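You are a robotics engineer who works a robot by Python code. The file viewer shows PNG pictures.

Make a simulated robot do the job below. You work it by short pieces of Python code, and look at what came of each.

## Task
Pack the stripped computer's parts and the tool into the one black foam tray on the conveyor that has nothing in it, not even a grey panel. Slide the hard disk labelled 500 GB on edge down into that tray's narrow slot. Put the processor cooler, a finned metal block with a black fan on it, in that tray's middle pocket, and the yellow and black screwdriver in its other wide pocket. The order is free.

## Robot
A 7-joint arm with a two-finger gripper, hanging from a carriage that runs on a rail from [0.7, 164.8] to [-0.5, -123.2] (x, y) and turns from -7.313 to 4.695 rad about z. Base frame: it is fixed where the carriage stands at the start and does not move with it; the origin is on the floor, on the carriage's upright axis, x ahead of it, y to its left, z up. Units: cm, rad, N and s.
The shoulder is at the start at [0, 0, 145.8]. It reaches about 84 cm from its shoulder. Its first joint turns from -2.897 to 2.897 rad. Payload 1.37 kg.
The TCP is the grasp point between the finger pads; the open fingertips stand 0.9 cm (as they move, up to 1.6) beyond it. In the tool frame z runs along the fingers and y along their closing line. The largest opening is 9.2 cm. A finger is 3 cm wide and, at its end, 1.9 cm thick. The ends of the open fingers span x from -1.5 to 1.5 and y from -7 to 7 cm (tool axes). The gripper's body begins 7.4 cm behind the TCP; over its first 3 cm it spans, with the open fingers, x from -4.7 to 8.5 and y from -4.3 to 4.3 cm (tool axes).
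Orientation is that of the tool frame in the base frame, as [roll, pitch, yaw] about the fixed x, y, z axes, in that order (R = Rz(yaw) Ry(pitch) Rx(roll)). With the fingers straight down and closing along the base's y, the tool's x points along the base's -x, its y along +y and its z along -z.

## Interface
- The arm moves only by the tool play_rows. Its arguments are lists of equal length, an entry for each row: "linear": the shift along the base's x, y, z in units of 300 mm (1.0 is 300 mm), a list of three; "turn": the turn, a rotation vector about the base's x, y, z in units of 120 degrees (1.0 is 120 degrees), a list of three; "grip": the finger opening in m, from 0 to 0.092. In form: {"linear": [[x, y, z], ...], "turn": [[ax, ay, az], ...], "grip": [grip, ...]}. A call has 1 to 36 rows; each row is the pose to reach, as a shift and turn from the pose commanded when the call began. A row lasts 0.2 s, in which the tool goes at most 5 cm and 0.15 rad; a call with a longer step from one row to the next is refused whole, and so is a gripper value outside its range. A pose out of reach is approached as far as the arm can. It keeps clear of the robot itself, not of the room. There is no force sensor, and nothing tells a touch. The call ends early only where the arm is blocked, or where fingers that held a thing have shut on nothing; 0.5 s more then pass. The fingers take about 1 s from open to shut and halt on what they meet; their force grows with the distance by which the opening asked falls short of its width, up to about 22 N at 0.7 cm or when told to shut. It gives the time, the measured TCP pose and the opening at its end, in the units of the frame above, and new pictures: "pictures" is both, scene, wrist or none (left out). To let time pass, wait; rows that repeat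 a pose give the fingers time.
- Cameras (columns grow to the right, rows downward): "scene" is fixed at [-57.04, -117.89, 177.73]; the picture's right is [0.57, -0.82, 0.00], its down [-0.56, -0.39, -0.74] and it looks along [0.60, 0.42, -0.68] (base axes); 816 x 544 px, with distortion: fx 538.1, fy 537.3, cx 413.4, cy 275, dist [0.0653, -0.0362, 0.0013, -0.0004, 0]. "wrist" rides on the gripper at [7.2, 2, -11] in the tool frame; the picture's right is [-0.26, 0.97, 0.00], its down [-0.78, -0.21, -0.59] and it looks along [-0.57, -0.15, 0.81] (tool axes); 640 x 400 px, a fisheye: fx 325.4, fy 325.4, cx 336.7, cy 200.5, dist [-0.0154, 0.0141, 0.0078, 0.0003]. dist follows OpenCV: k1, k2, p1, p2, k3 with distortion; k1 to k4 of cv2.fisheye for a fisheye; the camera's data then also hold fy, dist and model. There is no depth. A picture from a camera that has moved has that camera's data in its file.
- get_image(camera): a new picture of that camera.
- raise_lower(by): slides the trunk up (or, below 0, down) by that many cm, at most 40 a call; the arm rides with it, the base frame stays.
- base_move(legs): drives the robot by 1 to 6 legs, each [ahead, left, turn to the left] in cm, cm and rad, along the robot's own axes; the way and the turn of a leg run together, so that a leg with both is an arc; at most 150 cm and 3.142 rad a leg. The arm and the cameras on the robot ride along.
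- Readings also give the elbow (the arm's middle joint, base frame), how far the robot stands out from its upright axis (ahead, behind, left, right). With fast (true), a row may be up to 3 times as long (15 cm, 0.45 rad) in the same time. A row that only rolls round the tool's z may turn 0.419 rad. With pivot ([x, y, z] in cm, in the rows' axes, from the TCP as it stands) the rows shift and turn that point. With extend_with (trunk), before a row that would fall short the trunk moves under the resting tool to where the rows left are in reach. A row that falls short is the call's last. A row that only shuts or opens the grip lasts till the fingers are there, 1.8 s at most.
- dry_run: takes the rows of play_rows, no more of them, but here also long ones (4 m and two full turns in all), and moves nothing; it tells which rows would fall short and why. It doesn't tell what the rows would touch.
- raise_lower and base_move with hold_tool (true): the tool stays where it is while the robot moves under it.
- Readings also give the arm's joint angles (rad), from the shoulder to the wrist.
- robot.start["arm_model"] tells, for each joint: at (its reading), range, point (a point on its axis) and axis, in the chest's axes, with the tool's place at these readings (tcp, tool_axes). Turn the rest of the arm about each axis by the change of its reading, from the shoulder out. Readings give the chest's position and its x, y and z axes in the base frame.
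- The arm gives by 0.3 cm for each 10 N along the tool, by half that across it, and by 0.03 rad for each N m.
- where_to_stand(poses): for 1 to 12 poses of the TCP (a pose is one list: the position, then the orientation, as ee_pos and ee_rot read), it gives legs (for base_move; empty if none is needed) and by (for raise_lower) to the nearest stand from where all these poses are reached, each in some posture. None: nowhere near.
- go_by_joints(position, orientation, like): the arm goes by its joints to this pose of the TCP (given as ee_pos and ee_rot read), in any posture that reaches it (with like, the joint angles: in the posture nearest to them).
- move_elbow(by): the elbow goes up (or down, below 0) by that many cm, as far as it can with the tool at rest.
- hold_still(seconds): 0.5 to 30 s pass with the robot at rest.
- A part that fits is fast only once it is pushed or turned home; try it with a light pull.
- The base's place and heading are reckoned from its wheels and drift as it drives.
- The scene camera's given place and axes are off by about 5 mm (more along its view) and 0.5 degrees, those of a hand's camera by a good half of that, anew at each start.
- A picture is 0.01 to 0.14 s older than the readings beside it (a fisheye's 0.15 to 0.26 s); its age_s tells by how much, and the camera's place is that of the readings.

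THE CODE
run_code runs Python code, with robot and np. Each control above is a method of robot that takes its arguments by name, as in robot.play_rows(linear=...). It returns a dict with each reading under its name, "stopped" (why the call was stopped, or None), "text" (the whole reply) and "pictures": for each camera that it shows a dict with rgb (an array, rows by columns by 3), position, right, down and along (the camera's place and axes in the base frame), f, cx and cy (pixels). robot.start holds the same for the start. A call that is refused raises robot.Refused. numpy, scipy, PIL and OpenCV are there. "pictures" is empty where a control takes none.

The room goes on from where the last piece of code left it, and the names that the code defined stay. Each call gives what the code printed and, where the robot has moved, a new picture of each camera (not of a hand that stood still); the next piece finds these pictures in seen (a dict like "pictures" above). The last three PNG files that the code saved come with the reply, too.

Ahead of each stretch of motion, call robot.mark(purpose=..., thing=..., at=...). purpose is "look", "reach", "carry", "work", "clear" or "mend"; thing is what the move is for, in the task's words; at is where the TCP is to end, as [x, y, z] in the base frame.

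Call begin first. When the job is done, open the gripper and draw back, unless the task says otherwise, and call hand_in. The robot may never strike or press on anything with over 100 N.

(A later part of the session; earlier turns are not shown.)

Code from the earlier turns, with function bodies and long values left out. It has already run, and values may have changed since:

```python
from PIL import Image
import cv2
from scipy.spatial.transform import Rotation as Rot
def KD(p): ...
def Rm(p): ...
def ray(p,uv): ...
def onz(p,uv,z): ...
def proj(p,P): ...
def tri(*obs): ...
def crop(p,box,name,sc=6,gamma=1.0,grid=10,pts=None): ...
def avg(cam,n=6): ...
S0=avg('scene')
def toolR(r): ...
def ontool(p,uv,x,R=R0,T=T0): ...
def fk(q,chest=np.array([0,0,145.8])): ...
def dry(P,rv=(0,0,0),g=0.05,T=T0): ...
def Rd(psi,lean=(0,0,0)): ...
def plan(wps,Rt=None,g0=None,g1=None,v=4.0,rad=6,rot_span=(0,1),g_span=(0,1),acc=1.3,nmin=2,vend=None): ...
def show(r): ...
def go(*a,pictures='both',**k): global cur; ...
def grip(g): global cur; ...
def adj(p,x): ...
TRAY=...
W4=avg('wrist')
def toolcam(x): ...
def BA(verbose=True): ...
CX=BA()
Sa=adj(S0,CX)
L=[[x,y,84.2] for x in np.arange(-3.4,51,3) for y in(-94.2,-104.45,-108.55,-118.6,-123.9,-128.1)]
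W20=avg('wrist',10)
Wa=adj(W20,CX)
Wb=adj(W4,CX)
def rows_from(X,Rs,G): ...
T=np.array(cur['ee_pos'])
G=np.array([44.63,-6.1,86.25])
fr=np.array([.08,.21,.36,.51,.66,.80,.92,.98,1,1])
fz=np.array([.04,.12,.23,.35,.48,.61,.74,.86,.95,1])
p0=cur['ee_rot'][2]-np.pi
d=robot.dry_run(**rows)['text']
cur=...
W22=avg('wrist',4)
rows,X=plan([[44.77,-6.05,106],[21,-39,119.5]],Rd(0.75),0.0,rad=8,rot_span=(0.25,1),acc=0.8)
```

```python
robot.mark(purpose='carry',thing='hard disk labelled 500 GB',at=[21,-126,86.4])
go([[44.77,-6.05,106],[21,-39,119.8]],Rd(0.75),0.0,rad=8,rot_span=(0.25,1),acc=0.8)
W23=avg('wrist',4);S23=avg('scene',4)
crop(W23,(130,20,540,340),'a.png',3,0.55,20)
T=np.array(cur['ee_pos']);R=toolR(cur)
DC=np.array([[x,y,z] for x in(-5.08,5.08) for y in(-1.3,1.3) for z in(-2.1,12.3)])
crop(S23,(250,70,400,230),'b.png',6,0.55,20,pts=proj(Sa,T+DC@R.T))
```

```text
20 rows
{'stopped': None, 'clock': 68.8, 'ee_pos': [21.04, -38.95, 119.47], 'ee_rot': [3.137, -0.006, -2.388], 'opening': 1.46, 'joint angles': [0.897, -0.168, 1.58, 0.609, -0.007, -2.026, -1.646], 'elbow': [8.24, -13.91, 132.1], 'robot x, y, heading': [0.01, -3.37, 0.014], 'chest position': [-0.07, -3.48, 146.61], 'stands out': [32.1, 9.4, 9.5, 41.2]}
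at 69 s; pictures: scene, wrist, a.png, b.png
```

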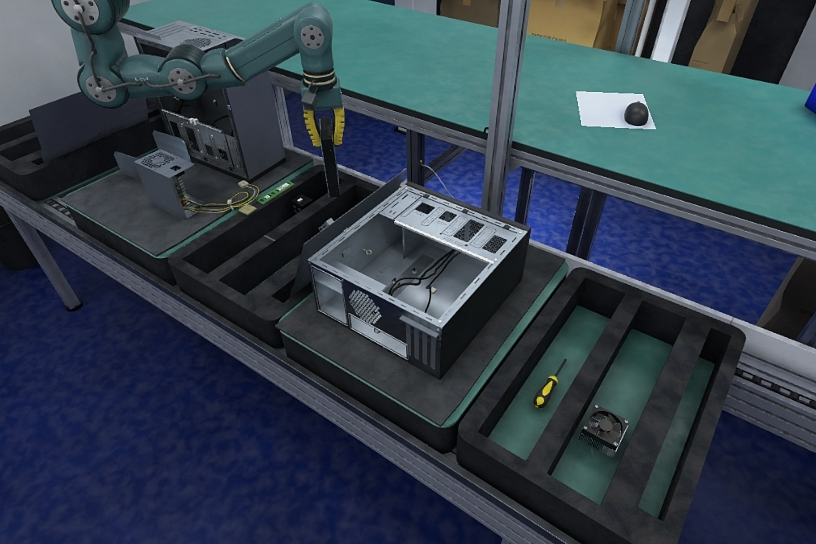

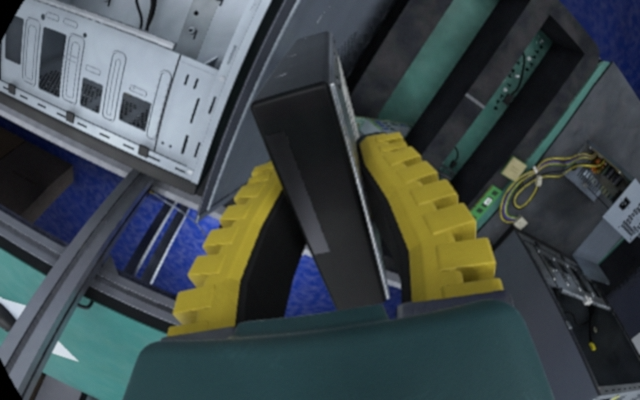

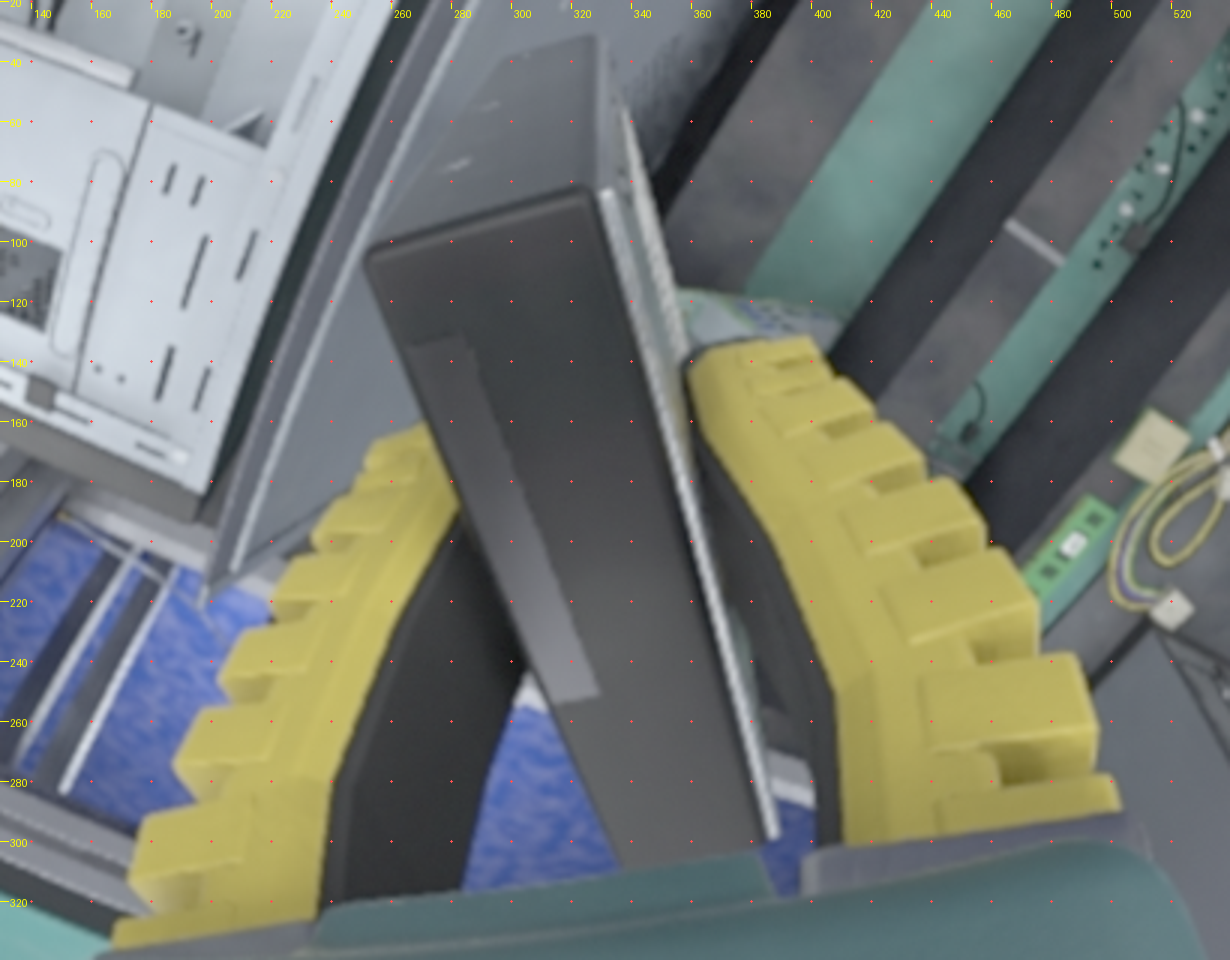

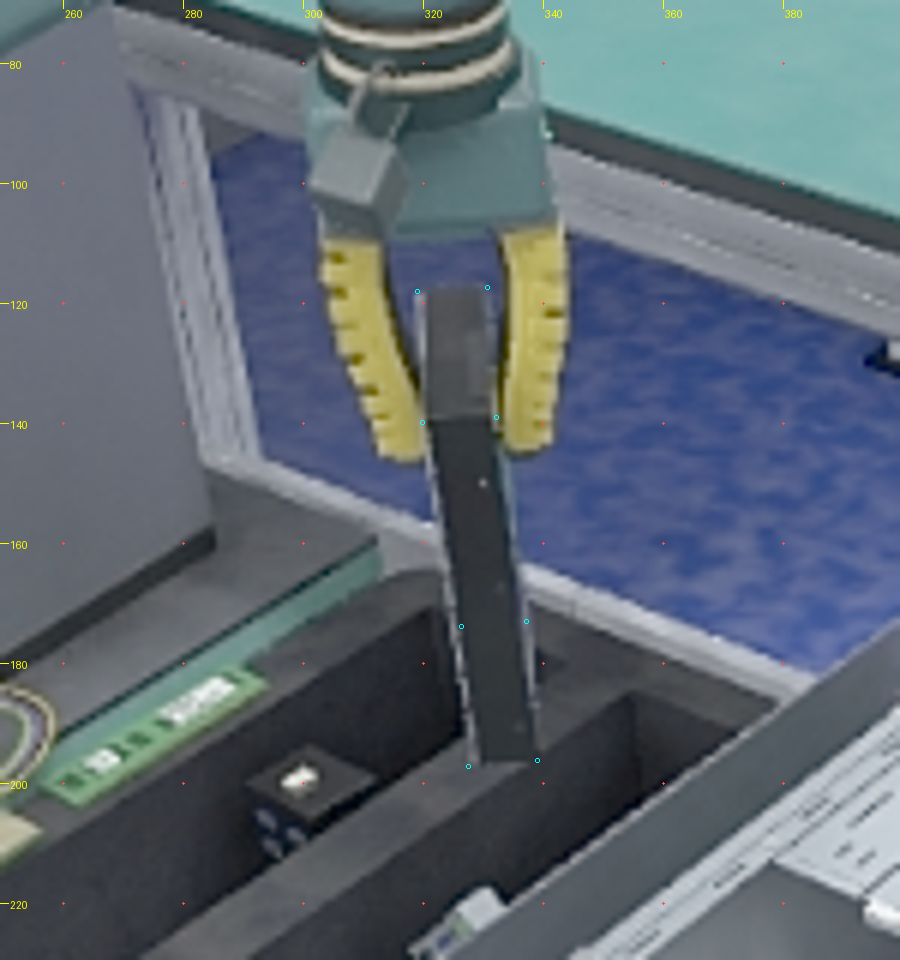

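```python
robot.mark(purpose='carry',thing='hard disk labelled 500 GB',at=[21,-126,86.4])
cur=robot.base_move(legs=[[-1.2,-86.8,0]]);show(cur)
W24=avg('wrist',4);S24=avg('scene',12)
T=np.array(cur['ee_pos']);R=toolR(cur)
crop(W24,(0,0,640,400),'a.png',2,0.6,50,pts=proj(adj(W24,CX),L))
u,v=proj(Sa,T+[0,0,-5])[0].astype(int)
crop(S24,(u-60,v-60,min(u+60,816),v+60),'b.png',8,0.8,0,pts=proj(Sa,T+DC@R.T))
xs,zs=np.meshgrid(np.linspace(6,-6,480),np.linspace(13,-3,640))
uv=proj(Sa,T+np.c_[xs.ravel(),np.full(xs.size,1.3),zs.ravel()]@R.T).astype(np.float32)
Image.fromarray(cv2.remap(S24['rgb'].astype(np.float32),uv[:,0].reshape(xs.shape),uv[:,1].reshape(xs.shape),cv2.INTER_CUBIC).clip(0,255).astype(np.uint8)).save('c.png')
```

```text
{'stopped': None, 'clock': 73.5, 'ee_pos': [20.32, -126.08, 119.55], 'ee_rot': [3.138, -0.006, -2.396], 'opening': 1.46, 'joint angles': [0.897, -0.169, 1.58, 0.611, -0.007, -2.025, -1.644], 'elbow': [7.71, -100.6, 132.18], 'robot x, y, heading': [-0.23, -90.16, -0.002], 'chest position': [-0.45, -90.25, 146.69], 'stands out': [32.1, 9.4, 9.5, 41.2]}
at 73 s; pictures: scene, wrist, a.png, b.png, c.png
```

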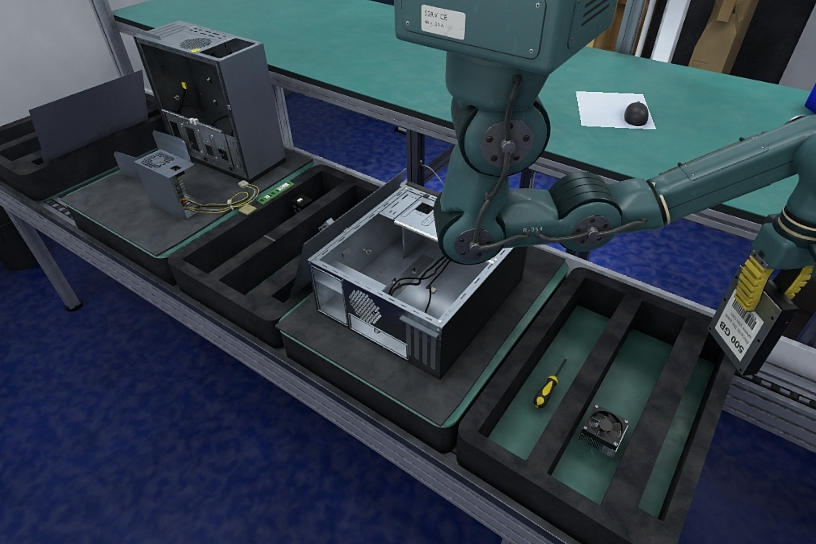

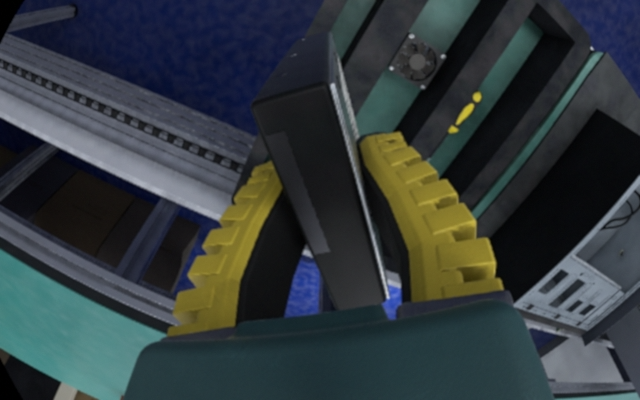

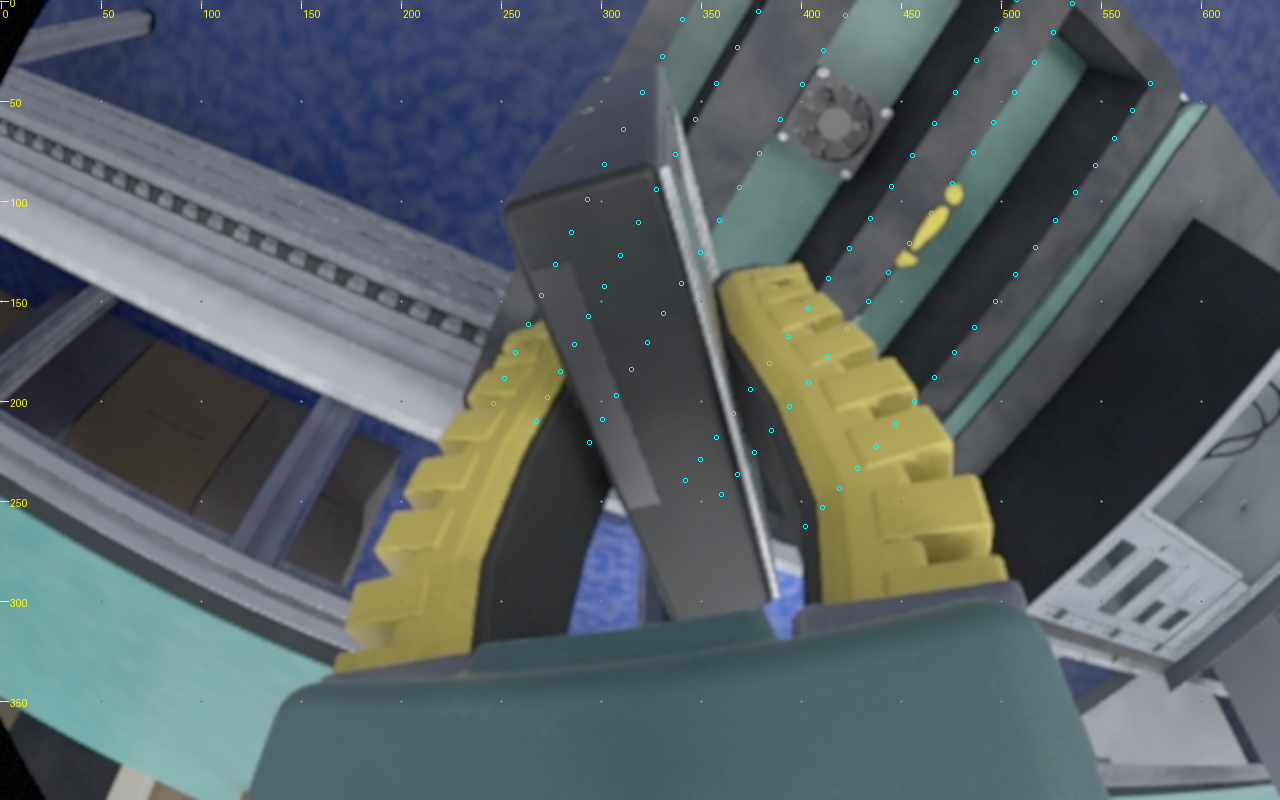

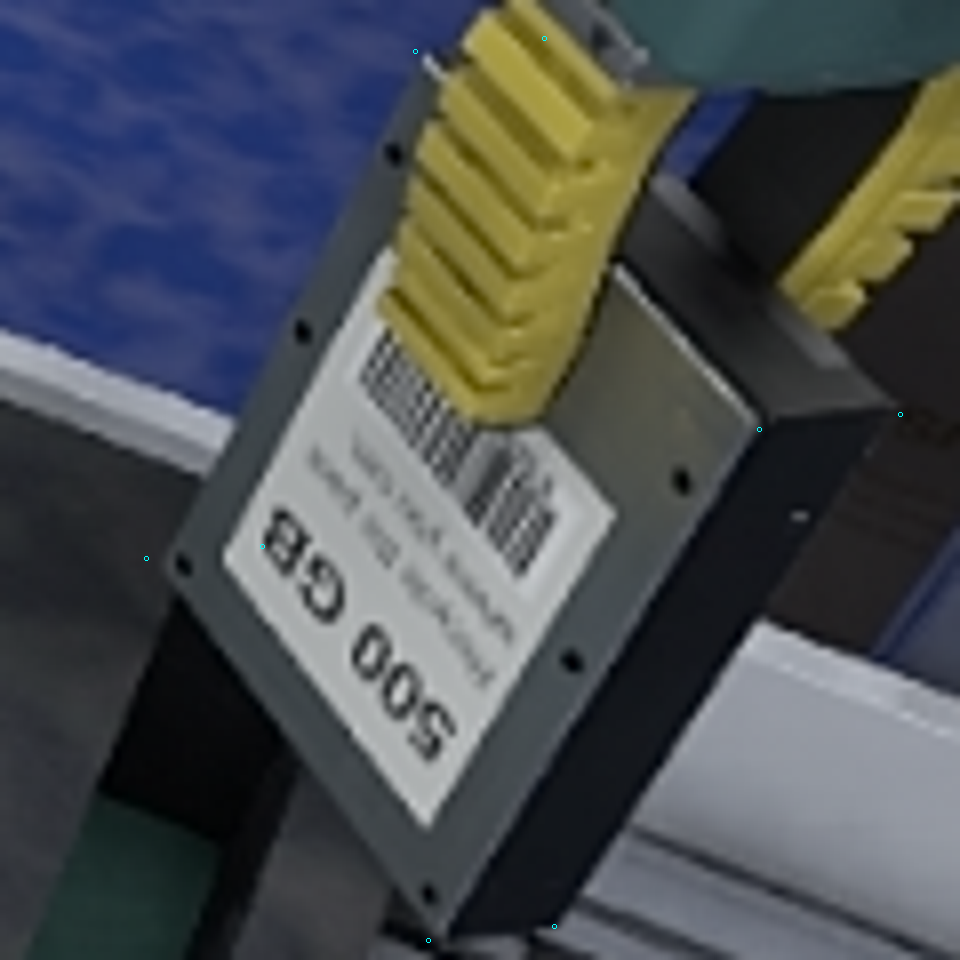

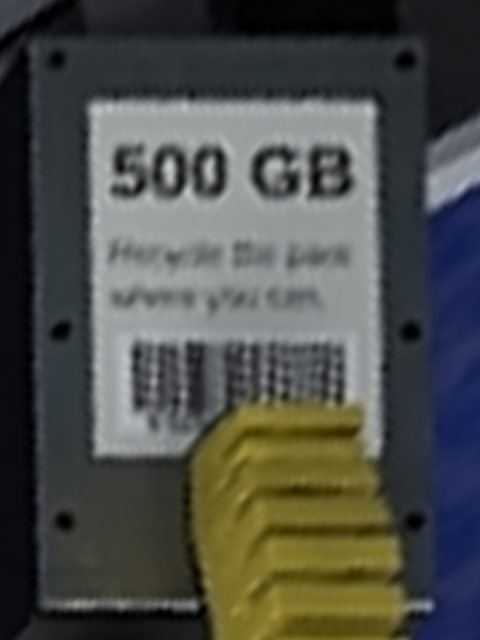

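```python
robot.mark(purpose='carry',thing='hard disk labelled 500 GB',at=[19,-125.9,86.4])
go([[19,-125.9,98.3]],Rd(0),0.0,rot_span=(0,.9),acc=0.9,vend=0.7)
W25=avg('wrist',5);S25=avg('scene',6)
T=np.array(cur['ee_pos']);R=toolR(cur)
crop(W25,(220,0,440,170),'a.png',6,0.5,10,pts=proj(adj(W25,CX),L))
crop(S25,(640,340,770,470),'b.png',8,0.5,10,pts=proj(Sa,T+DC@R.T))
```

```text
12 rows
{'stopped': None, 'clock': 76.1, 'ee_pos': [19.16, -125.95, 98.32], 'ee_rot': [3.141, -0.002, -3.14], 'opening': 1.46, 'joint angles': [0.922, -0.23, 1.199, 0.55, -0.002, -1.522, -0.922], 'elbow': [6.5, -99.25, 125.58], 'robot x, y, heading': [-0.23, -90.18, -0.002], 'chest position': [-0.46, -90.28, 146.69], 'stands out': [32.1, 10.1, 11.2, 40.3]}
at 76 s; pictures: scene, wrist, a.png, b.png
```

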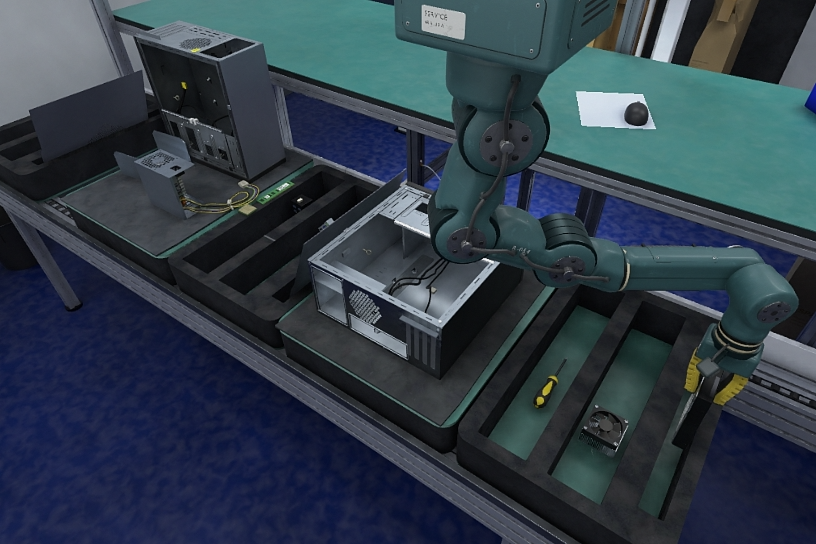

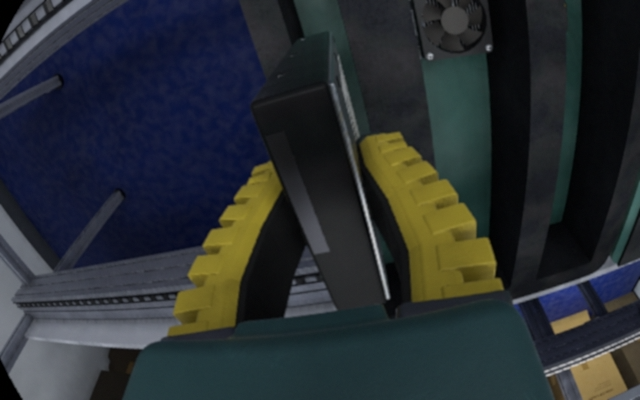

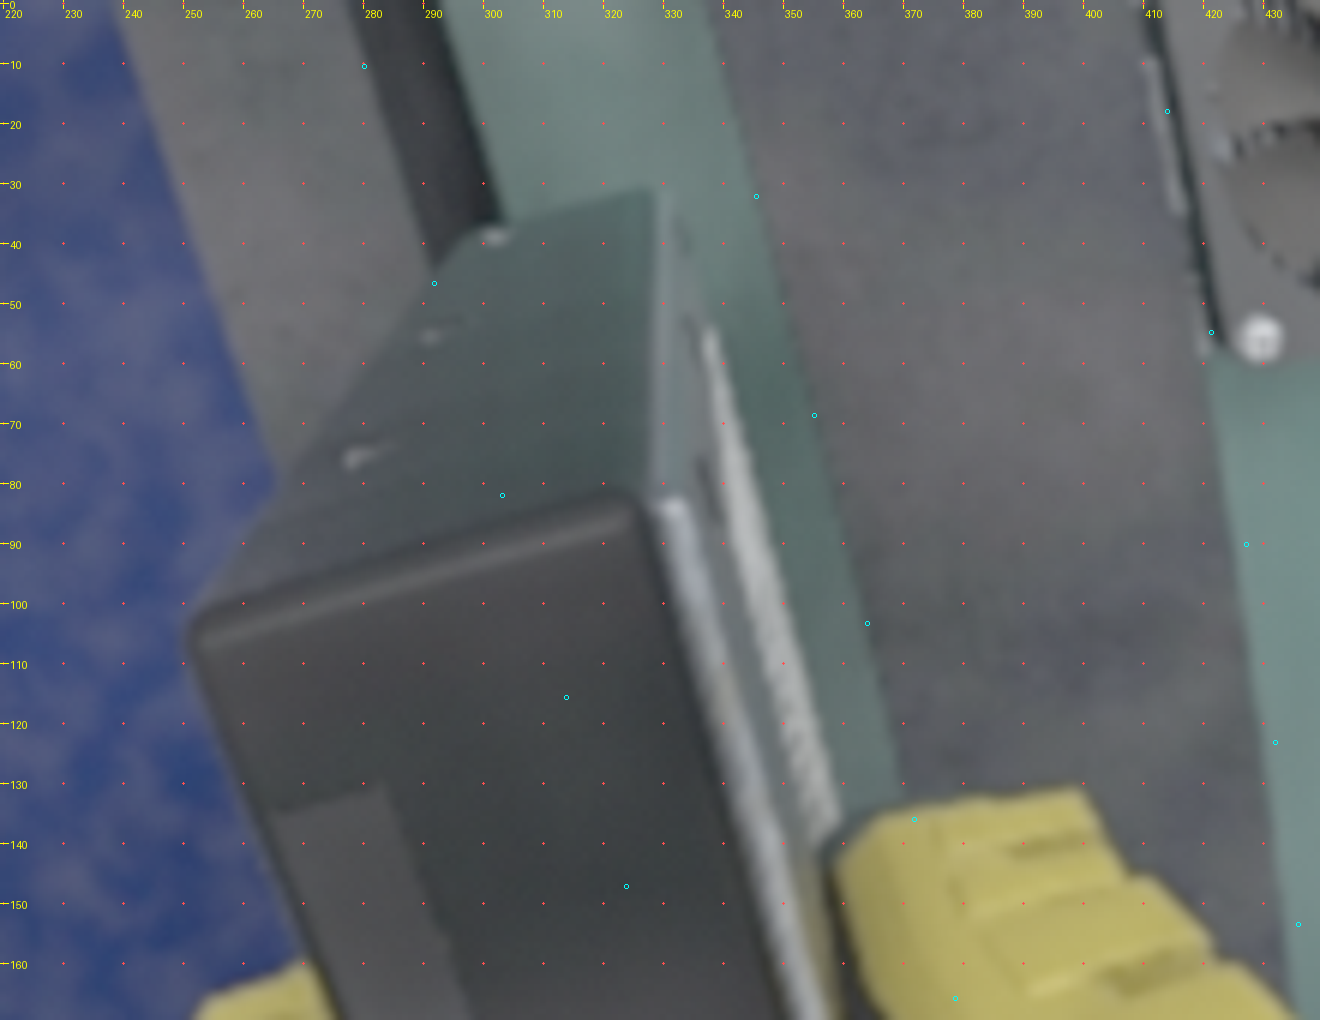

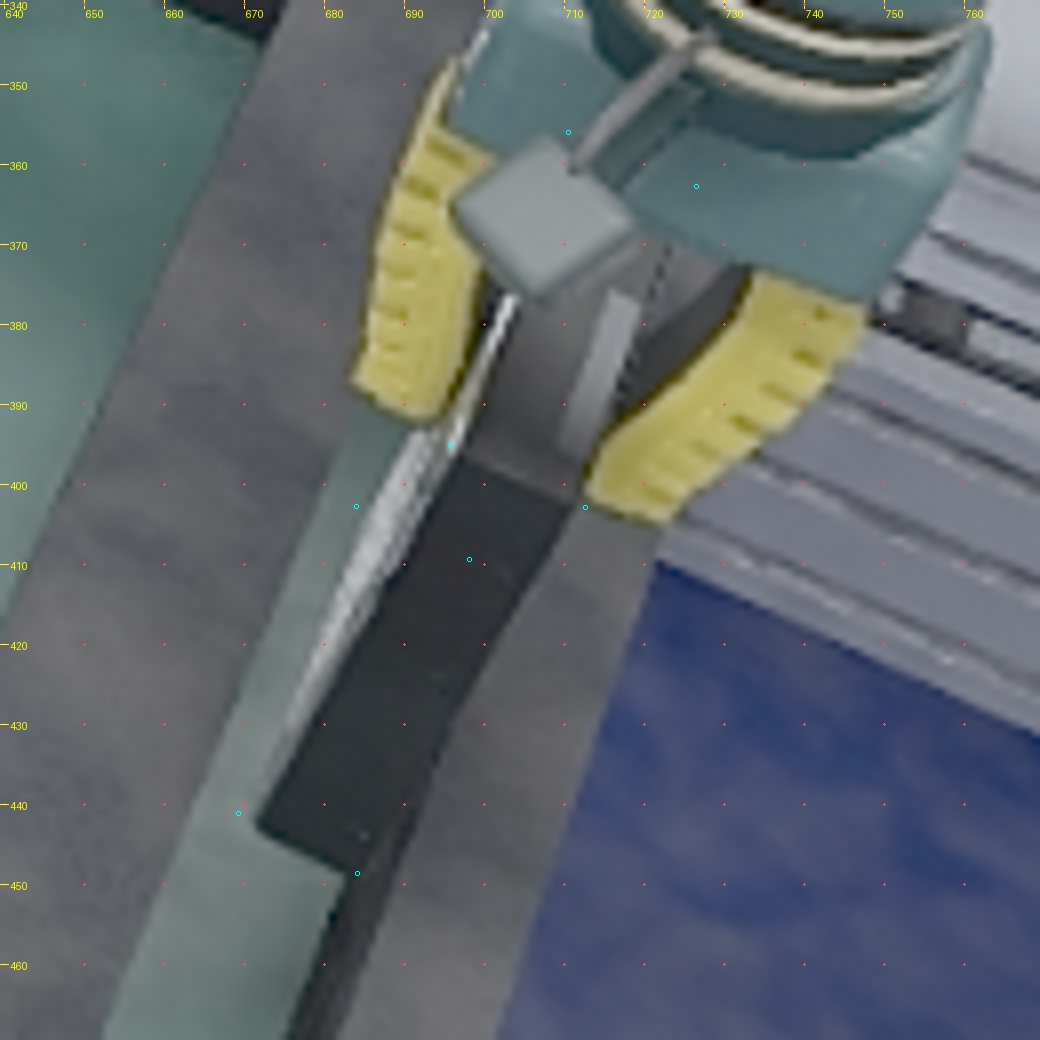

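```python
Wa=adj(W25,CX)
sl=[onz(Wa,uv,84.15) for uv in [(280.5,10),(292,43),(339,8),(364,103)]];dk=[onz(Wa,uv,86.0) for uv in [(296,39),(331,30)]]
print(np.round(sl,2),np.round(dk,2))
print([onz(Sa,uv,86.0).round(2) for uv in [(670,442),(684,449)]],[onz(Sa,uv,84.15).round(2) for uv in [(662,443),(688,451)]])
dy=np.mean([p[1] for p in sl])-np.mean([p[1] for p in dk]);print(dy)
if abs(dy)<0.4:
    y=T[1]+dy*0.7
    robot.mark(purpose='carry',thing='hard disk labelled 500 GB',at=[19.1,y,86.4])
    go([[19.1,y,86.45]],None,0.0,v=2.0,acc=0.7,vend=0.45)
    W26=avg('wrist',5);S26=avg('scene',5)
    crop(W26,(130,0,540,340),'a.png',3,0.5,20)
    crop(S26,(620,340,770,490),'b.png',7,0.5,10)
```

```text
[[  11.56 -128.08   84.15]
 [  14.32 -128.01   84.15]
 [  12.65 -123.9    84.15]
 [  20.57 -123.9    84.15]] [[  13.95 -127.36   86.  ]
 [  14.   -124.84   86.  ]]
[array([  13.97, -124.8 ,   86.  ]), array([  13.99, -127.25,   86.  ])] [array([  14.34, -123.8 ,   84.15]), array([  15.43, -128.15,   84.15])]
0.1270452711913208
10 rows
{'stopped': None, 'clock': 78.4, 'ee_pos': [18.94, -125.96, 86.52], 'ee_rot': [-3.14, -0.001, -3.138], 'opening': 1.54, 'joint angles': [0.923, 0.04, 0.782, 0.363, 0.0, -1.183, -0.923], 'elbow': [8.42, -101.74, 123.29], 'robot x, y, heading': [-0.23, -90.18, -0.002], 'chest position': [-0.46, -90.3, 146.69], 'stands out': [32.1, 9.4, 9.4, 40.3]}
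at 78 s; pictures: scene, wrist, a.png, b.png
```

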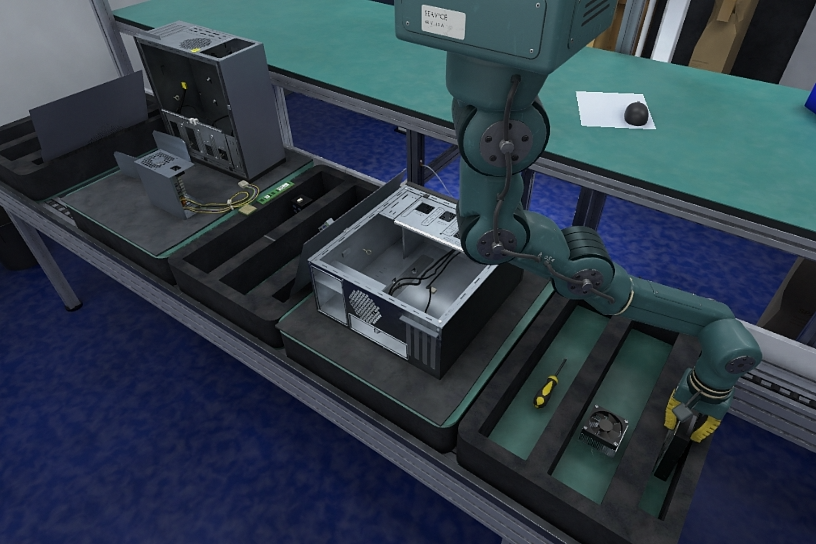

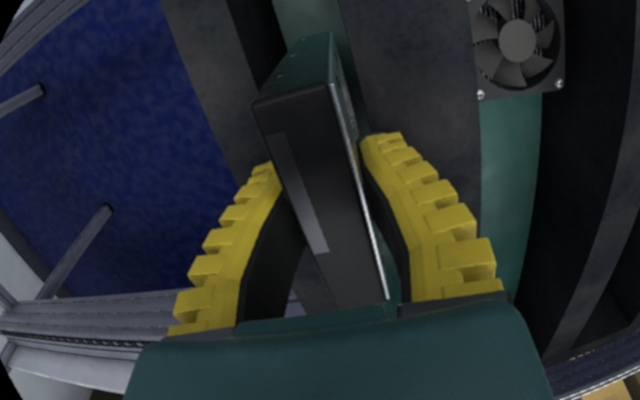

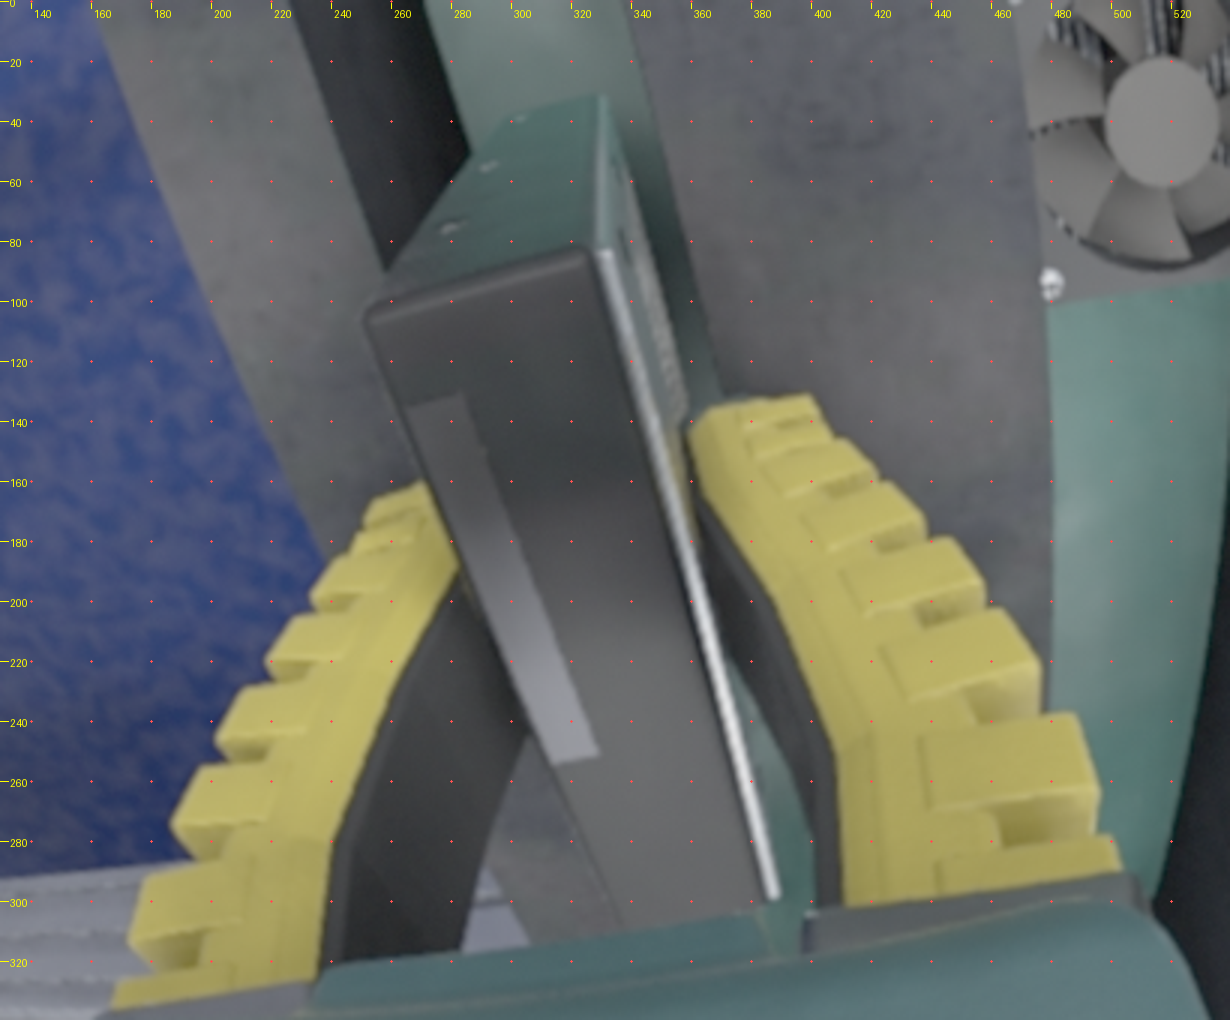

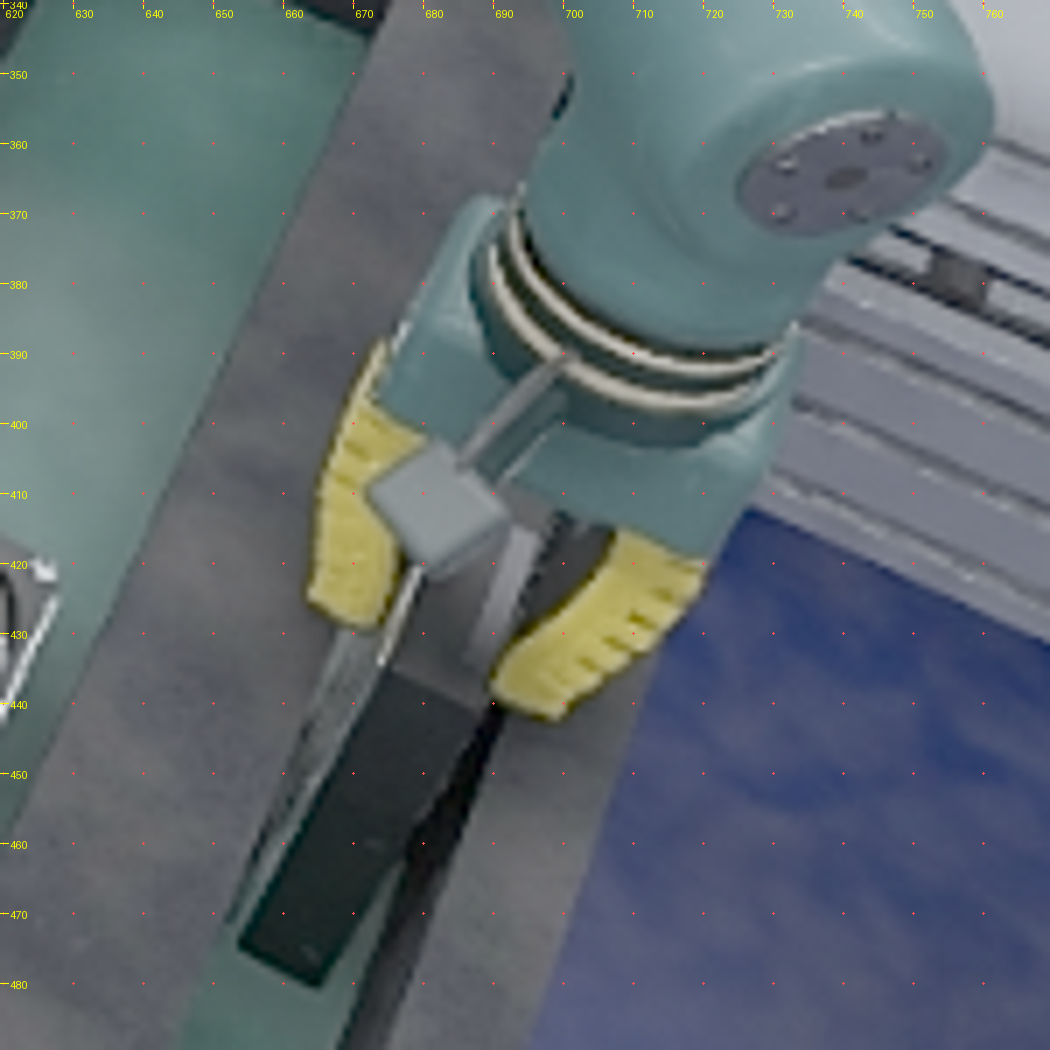

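```python
robot.mark(purpose='clear',thing='hard disk labelled 500 GB',at=[17,-122,106])
grip(0.062)
go([[18.95,-125.96,97],[17,-122,106]],None,0.062,0.092,rad=5,g_span=(0.2,1))
W27=avg('wrist',4);S27=avg('scene',6)
crop(S27,(450,250,760,544),'a.png',4,0.55,0,pts=list(TRAY.values()))
d=np.abs(S27['rgb']/S27['rgb'].mean()-S0['rgb']/S0['rgb'].mean()).max(2)
Image.fromarray((d*300).clip(0,255).astype(np.uint8)).resize((1224,816)).save('b.png')
crop(S27,(630,390,720,490),'c.png',9,0.5,10)
```

```text
{'stopped': None, 'clock': 79.2, 'ee_pos': [19.07, -125.81, 86.44], 'ee_rot': [-3.139, 0.001, -3.139], 'opening': 6.26, 'joint angles': [0.923, 0.037, 0.782, 0.365, 0.0, -1.18, -0.925], 'elbow': [7.99, -102.04, 122.88], 'robot x, y, heading': [-0.23, -90.18, -0.002], 'chest position': [-0.45, -90.3, 146.69], 'stands out': [32.1, 9.4, 9.4, 40.7]}
8 rows
{'stopped': None, 'clock': 81.3, 'ee_pos': [17.1, -122.15, 106.02], 'ee_rot': [-3.136, 0.0, -3.141], 'opening': 9.16, 'joint angles': [0.902, -0.553, 1.464, 0.838, -0.003, -1.745, -0.902], 'elbow': [3.54, -95.06, 126.64], 'robot x, y, heading': [-0.23, -90.18, -0.002], 'chest position': [-0.45, -90.29, 146.69], 'stands out': [32.1, 13.1, 14.8, 38.8]}
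at 81 s; pictures: scene, wrist, a.png, b.png, c.png
```

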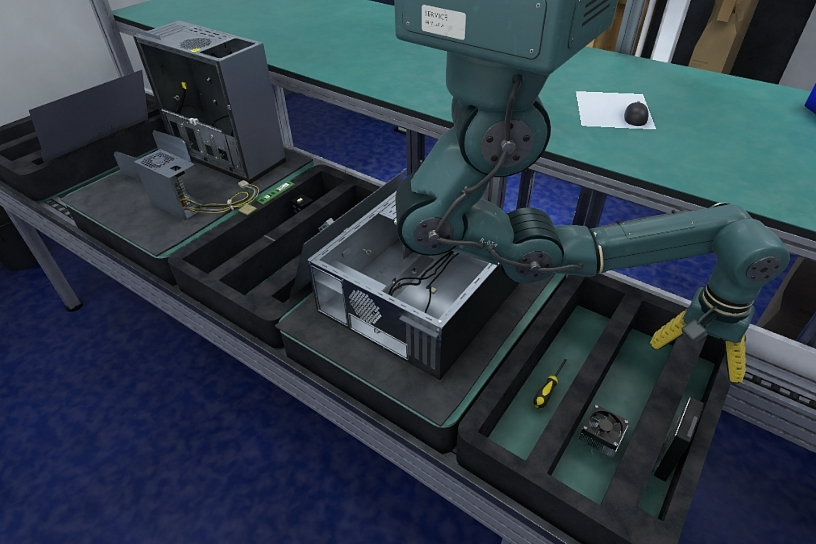

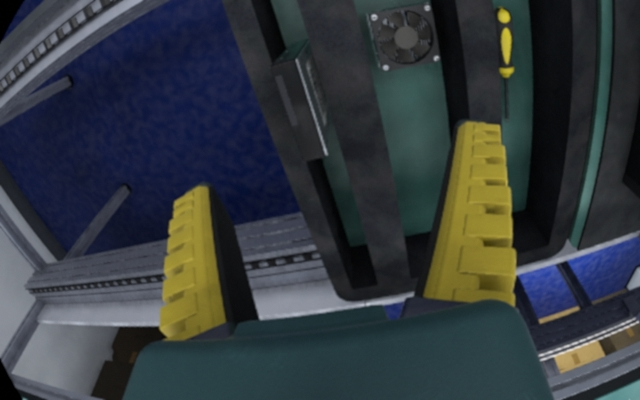

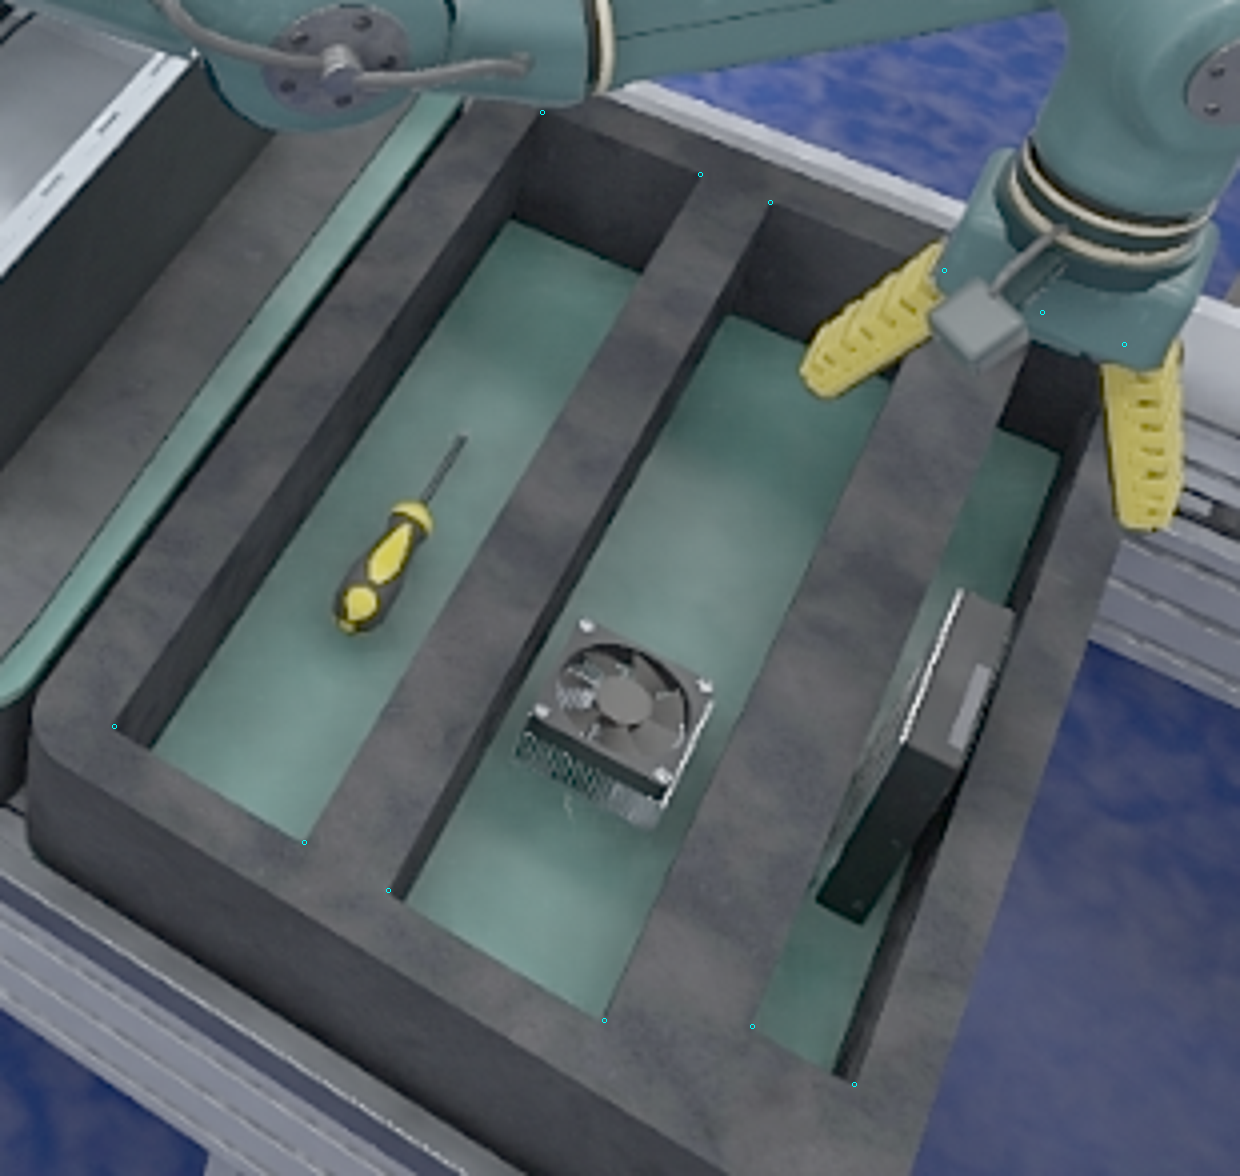

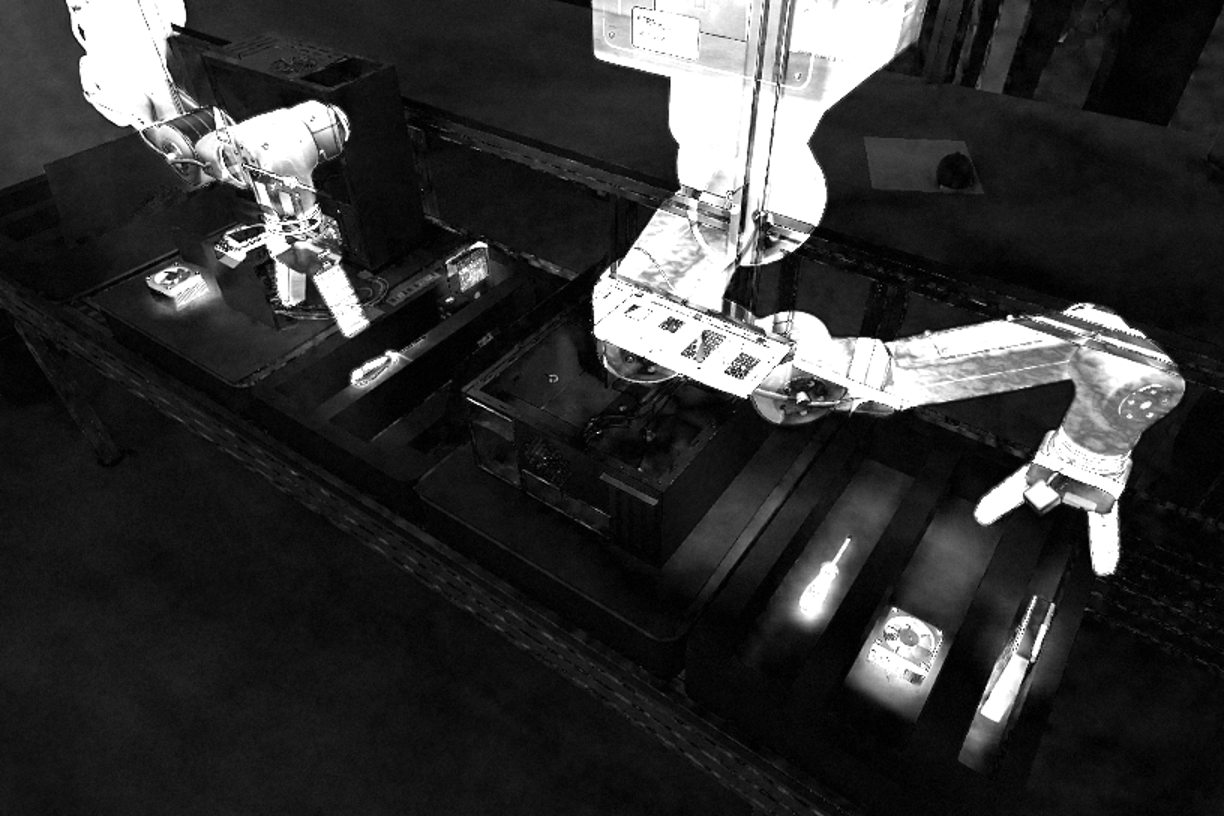

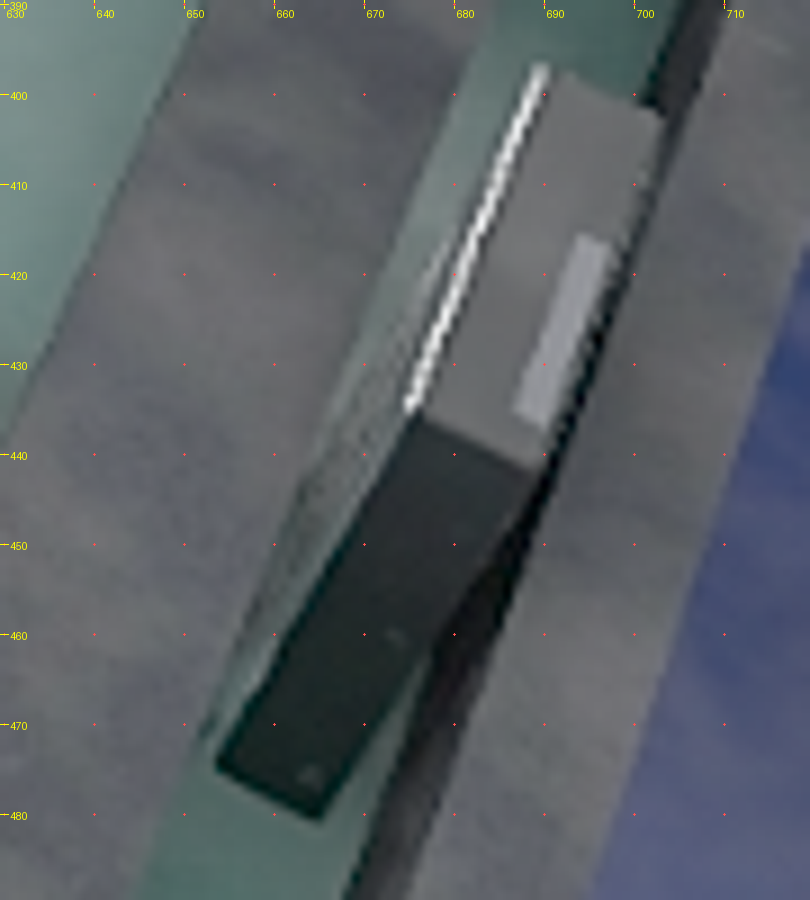

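Request:
hand_in()

```text
Handed in.
```

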